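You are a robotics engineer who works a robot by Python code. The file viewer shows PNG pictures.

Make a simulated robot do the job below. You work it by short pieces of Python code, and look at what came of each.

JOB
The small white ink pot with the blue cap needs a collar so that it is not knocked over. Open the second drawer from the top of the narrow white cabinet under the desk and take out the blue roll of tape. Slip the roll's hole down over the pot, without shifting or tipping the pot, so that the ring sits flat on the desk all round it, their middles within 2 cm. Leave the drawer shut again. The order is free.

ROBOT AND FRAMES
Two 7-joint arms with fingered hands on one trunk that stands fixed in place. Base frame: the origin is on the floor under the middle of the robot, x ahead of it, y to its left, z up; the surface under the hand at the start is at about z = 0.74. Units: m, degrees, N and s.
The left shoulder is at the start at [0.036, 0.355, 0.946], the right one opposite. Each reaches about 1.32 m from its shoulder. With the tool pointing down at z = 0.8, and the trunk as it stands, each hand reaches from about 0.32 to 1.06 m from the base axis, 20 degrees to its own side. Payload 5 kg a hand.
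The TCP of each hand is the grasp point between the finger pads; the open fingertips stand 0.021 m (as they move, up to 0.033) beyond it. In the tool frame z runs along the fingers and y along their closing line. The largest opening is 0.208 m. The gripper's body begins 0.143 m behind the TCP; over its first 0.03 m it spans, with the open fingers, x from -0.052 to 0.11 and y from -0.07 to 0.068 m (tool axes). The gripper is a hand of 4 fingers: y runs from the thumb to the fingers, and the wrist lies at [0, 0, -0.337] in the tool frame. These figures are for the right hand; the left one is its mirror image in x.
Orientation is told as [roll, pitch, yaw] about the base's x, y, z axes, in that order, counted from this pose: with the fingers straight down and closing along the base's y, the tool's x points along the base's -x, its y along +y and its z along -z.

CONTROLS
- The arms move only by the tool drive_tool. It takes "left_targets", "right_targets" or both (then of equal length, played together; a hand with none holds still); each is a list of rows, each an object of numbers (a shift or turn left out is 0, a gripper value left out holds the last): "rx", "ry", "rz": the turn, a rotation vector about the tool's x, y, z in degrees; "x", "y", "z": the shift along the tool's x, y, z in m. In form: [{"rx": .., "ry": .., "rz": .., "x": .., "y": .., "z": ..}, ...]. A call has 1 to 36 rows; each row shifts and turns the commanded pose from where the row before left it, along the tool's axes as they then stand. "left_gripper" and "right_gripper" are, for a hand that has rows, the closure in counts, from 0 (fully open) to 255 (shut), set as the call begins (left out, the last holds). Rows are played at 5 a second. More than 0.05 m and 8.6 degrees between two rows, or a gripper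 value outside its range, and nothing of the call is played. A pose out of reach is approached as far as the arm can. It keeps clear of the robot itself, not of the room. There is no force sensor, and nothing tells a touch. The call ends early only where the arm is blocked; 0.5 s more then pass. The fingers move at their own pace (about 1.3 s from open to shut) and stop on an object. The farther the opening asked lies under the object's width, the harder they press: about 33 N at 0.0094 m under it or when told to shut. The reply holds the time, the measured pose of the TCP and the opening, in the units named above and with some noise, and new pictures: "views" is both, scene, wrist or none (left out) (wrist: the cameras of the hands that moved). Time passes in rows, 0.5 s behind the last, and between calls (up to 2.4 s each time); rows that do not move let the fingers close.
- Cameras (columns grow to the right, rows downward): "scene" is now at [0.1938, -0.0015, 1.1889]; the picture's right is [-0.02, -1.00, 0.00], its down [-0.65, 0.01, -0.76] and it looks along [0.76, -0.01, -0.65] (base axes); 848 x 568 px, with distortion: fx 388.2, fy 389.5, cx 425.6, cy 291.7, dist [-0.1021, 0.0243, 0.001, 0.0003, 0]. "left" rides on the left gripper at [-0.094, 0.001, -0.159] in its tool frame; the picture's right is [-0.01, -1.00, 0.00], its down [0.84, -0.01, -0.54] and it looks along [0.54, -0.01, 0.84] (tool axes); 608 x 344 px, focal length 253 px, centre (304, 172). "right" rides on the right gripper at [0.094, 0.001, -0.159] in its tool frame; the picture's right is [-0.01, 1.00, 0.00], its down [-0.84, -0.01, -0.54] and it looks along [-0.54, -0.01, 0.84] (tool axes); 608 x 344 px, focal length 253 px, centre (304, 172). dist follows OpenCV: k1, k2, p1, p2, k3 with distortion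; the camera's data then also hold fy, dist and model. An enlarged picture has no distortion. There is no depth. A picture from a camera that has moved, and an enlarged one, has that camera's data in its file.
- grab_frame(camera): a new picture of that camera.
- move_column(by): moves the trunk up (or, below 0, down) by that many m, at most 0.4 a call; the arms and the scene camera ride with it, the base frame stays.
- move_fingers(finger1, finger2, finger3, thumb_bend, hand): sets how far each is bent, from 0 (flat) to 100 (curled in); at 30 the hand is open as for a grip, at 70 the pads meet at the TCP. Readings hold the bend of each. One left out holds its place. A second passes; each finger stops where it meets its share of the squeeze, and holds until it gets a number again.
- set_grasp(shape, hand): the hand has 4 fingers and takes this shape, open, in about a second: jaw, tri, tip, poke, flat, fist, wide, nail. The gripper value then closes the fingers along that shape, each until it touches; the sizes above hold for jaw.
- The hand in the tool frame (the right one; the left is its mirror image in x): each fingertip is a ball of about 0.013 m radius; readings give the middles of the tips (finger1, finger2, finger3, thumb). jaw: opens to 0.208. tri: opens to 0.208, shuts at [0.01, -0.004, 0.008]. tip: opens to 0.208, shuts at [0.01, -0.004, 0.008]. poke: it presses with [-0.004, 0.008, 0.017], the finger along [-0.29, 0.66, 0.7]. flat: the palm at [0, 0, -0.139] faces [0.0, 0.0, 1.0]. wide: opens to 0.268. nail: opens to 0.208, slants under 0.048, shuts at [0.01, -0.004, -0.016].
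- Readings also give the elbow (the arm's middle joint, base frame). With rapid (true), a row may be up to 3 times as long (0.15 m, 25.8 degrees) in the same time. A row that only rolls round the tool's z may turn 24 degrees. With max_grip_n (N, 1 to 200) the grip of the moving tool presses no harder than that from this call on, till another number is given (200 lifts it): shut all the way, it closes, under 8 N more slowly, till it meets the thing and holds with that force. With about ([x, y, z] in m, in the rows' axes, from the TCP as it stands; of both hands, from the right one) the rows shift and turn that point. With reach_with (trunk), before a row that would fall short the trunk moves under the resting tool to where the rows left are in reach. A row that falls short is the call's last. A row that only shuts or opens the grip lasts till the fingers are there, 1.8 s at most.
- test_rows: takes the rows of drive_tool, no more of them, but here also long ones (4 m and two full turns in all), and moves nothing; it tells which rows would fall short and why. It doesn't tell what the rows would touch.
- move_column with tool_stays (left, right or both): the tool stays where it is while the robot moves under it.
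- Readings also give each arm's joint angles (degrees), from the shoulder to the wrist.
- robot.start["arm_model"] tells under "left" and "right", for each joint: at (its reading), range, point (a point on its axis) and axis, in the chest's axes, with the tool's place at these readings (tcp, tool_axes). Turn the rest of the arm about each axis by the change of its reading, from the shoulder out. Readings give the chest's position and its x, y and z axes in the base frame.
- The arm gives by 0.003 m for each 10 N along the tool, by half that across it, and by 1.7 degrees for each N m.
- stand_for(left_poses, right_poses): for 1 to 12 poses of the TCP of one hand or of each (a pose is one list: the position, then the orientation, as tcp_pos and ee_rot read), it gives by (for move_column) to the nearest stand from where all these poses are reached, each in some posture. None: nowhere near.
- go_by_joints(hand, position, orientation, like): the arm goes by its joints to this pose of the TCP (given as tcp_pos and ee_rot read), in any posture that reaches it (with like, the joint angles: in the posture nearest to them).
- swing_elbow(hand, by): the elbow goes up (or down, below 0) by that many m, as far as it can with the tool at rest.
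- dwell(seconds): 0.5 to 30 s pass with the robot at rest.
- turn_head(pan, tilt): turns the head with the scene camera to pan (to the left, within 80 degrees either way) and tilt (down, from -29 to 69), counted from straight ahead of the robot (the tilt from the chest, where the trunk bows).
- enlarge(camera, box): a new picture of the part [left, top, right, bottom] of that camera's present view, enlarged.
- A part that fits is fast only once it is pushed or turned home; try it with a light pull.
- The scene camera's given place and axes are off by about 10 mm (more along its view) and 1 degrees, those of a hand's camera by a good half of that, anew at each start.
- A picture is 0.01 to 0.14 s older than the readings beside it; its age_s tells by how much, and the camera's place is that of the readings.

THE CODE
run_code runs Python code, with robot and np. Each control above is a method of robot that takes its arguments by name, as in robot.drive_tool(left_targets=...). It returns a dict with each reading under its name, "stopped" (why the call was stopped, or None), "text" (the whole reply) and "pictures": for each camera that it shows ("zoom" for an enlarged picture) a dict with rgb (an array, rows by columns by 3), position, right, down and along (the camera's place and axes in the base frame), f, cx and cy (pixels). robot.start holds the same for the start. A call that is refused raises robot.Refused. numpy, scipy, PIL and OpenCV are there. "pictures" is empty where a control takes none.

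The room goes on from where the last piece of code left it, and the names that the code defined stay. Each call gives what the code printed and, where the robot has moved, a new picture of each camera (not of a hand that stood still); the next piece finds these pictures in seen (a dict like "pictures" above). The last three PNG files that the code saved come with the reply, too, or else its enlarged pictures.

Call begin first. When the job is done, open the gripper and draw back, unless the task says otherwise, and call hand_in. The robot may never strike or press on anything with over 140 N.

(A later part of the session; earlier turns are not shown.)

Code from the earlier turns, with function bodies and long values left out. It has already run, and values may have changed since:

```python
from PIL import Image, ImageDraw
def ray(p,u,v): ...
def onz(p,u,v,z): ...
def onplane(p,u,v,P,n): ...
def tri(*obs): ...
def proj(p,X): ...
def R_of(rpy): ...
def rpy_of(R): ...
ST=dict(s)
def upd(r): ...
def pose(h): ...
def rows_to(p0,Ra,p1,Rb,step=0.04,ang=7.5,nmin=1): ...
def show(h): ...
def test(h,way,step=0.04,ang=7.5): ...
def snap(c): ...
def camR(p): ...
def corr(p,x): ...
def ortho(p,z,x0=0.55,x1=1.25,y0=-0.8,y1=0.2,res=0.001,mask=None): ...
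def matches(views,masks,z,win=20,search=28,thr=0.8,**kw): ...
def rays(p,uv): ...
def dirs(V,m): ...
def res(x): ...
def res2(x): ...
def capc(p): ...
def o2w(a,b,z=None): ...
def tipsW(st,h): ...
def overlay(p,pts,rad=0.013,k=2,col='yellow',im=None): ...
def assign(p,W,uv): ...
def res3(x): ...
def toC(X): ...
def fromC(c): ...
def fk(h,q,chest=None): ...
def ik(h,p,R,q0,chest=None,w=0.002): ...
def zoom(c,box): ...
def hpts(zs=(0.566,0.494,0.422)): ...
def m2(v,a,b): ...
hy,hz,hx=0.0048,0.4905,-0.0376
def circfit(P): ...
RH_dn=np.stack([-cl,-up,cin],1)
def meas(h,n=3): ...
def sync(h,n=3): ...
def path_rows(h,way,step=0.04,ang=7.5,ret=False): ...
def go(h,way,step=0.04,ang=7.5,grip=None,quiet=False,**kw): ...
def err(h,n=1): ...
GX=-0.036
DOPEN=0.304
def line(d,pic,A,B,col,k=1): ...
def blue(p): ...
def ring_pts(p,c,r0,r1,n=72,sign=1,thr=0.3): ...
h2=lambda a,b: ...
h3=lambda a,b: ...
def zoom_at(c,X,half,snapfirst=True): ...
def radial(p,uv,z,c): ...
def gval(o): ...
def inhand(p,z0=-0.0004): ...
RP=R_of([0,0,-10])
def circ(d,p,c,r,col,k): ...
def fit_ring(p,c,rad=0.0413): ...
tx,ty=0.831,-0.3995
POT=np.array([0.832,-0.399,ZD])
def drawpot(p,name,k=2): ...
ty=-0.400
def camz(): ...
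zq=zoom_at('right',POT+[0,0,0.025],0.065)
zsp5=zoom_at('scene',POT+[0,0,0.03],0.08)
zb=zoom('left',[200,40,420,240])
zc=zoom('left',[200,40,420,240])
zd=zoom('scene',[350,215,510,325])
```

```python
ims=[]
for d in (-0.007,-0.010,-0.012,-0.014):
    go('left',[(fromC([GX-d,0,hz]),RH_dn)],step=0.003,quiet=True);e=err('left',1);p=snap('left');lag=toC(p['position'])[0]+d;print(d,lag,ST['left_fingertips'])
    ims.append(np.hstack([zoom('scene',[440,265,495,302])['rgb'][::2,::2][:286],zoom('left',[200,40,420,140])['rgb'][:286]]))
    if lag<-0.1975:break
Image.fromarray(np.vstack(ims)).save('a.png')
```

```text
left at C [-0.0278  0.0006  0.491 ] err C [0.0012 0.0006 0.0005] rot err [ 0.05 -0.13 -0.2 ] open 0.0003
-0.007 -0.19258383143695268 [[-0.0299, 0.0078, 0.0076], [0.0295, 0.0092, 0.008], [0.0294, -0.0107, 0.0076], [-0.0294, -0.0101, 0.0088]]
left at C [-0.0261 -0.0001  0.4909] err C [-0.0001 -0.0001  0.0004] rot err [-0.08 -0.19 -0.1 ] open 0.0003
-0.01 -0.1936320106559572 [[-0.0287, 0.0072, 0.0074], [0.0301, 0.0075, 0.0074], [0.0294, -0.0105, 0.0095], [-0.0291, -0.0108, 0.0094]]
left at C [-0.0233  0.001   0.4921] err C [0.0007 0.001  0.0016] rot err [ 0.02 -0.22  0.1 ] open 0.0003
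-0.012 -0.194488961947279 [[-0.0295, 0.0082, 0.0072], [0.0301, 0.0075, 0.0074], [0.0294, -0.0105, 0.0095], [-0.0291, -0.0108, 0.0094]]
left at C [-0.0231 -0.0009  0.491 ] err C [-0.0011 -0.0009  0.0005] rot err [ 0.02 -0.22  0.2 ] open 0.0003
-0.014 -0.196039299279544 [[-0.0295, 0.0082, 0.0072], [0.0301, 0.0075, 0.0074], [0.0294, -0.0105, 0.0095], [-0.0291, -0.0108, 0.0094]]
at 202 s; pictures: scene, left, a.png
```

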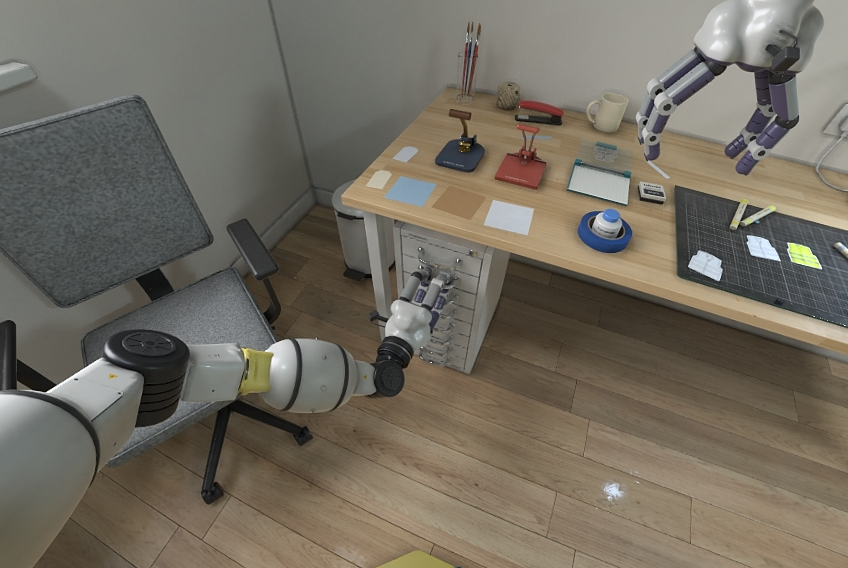

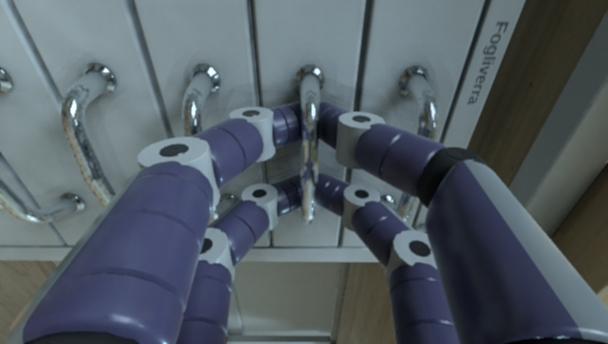

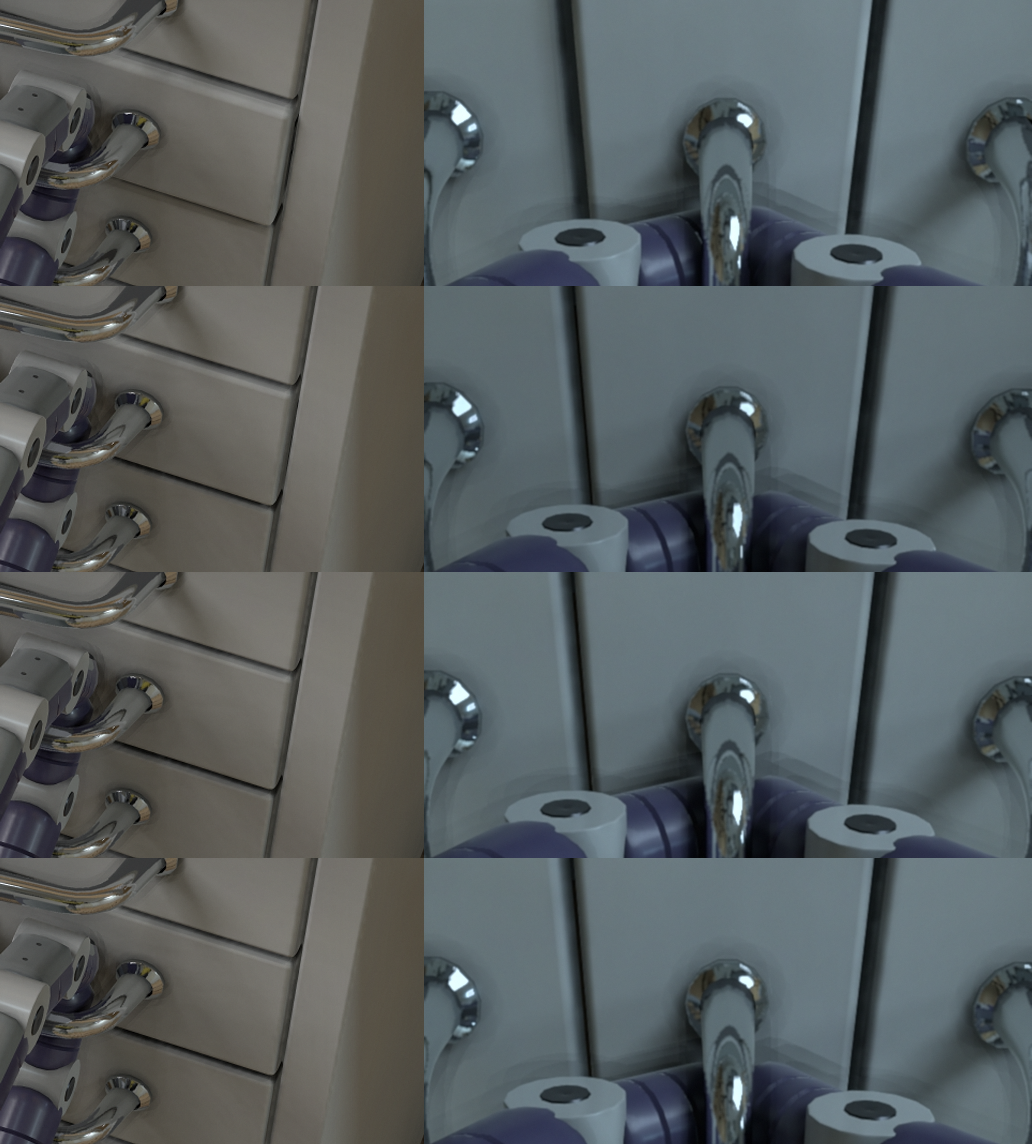

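```python
for g in (238,216):
    r=upd(robot.drive_tool(left_targets=[{}],left_gripper=g));print(ST['left_opening'],ST['left_fingertips'],toC(ST['left_tcp_pos']))
go('left',[(fromC([-0.09,0,hz]),RH_dn)],step=0.006);go('left',[(fromC([-0.30,0.03,0.56]),RH_dn)],step=0.02)
r=upd(robot.drive_tool(left_targets=[{}],right_targets=[{}],left_gripper=0,right_gripper=0));upd(robot.dwell(seconds=2))
show('left');show('right')
zd=zoom('scene',[350,210,520,330]);ze=zoom('scene',[555,195,655,265])
```

```text
0.0165 [[-0.0287, 0.0197, 0.0078], [0.0292, 0.019, 0.0088], [0.0284, -0.0214, 0.0074], [-0.0294, -0.0203, 0.0081]] [-0.0224  0.0002  0.4914]
0.0309 [[-0.0294, 0.0264, 0.0085], [0.0281, 0.0273, 0.0078], [0.0291, -0.0247, 0.008], [-0.0306, -0.0302, 0.0093]] [-0.0232 -0.0008  0.4917]
left t 207.5 pos [0.8501, -0.0056, 0.4899] rot [-90.1, -0.1, 67.9] open 0.0314 elbow [0.4227, 0.4799, 0.7776] q [56.5, 18.0, -112.5, 78.4, -53.5, -62.2, -49.4] stopped None
left t 210.3 pos [0.6658, 0.1028, 0.5607] rot [-90.0, 0.0, 67.7] open 0.0312 elbow [0.3711, 0.6298, 0.8116] q [56.5, 36.3, -118.4, 111.1, -57.8, -75.5, -60.5] stopped None
left t 213.8 pos [0.666, 0.1027, 0.5606] rot [-90.2, 0.1, 67.7] open 0.2072 elbow [0.3713, 0.63, 0.8089] q [56.4, 36.2, -118.4, 110.8, -58.0, -75.6, -60.3] stopped None
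right t 213.8 pos [0.8024, -0.4836, 0.9793] rot [-0.1, -0.1, -10.2] open 0.2069 elbow [0.3982, -0.6847, 1.1932] q [109.9, 44.3, -92.4, 74.3, -79.7, 104.2, 131.2] stopped None
at 214 s; pictures: scene, right, left, 351_zoom.png, 352_zoom.png
```

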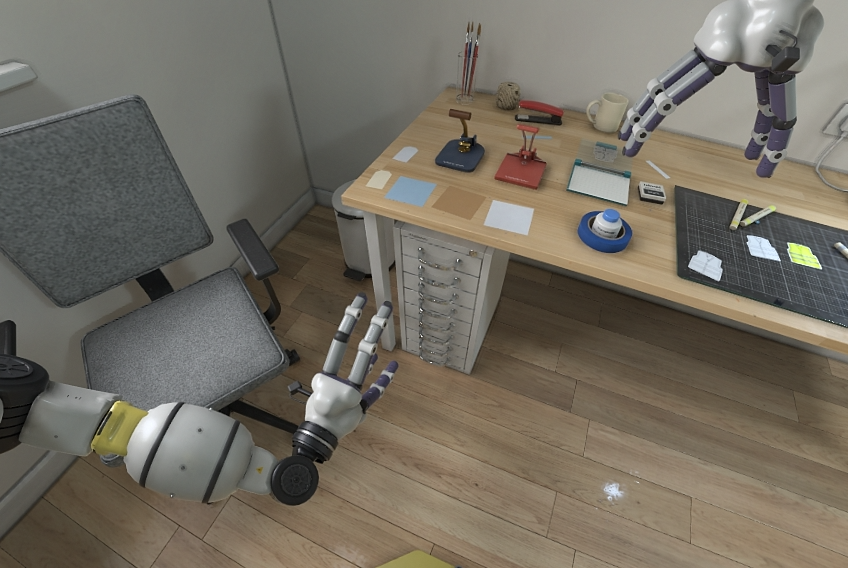

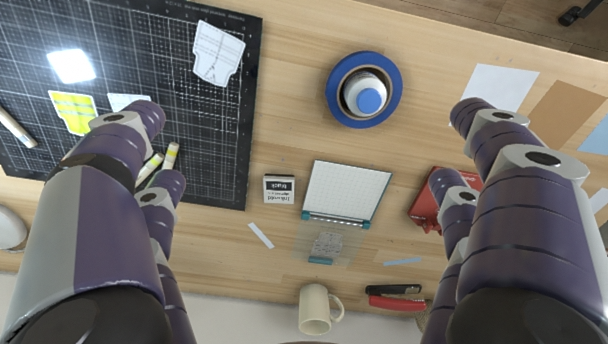

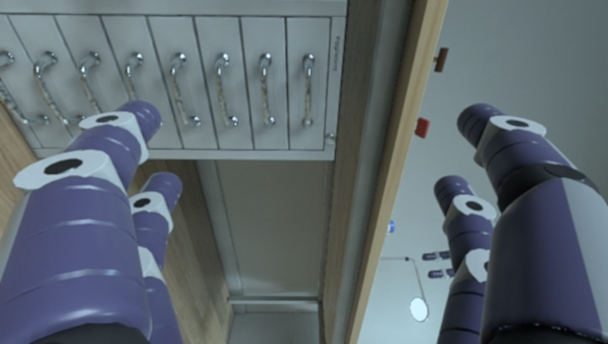

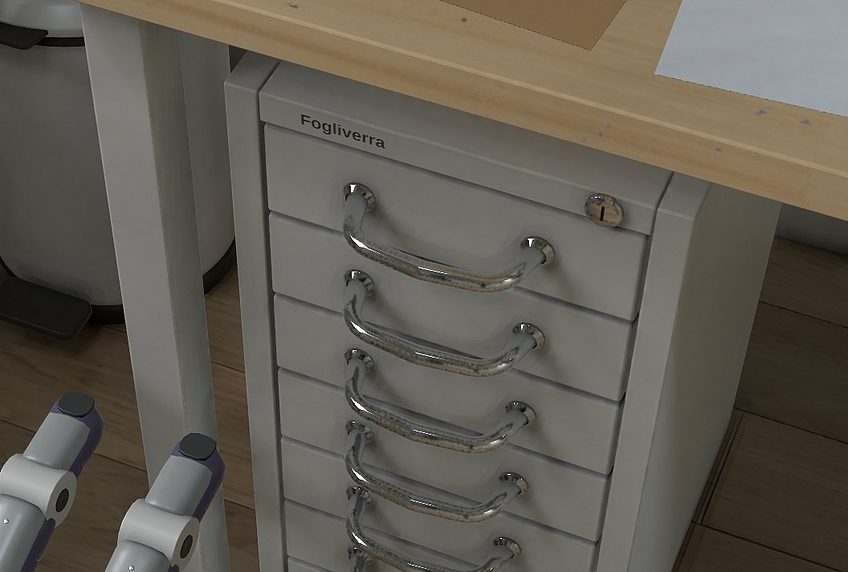

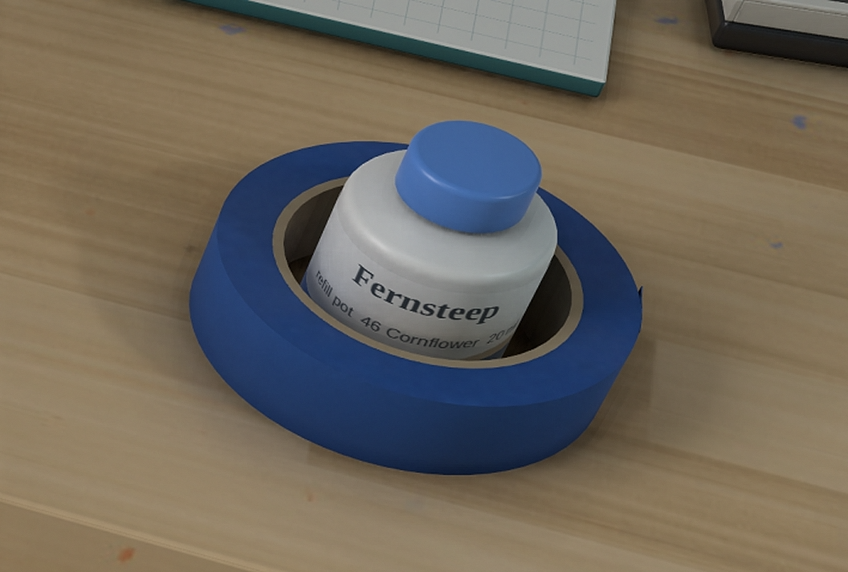

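Request:
hand_in()

```text
Handed in.
```

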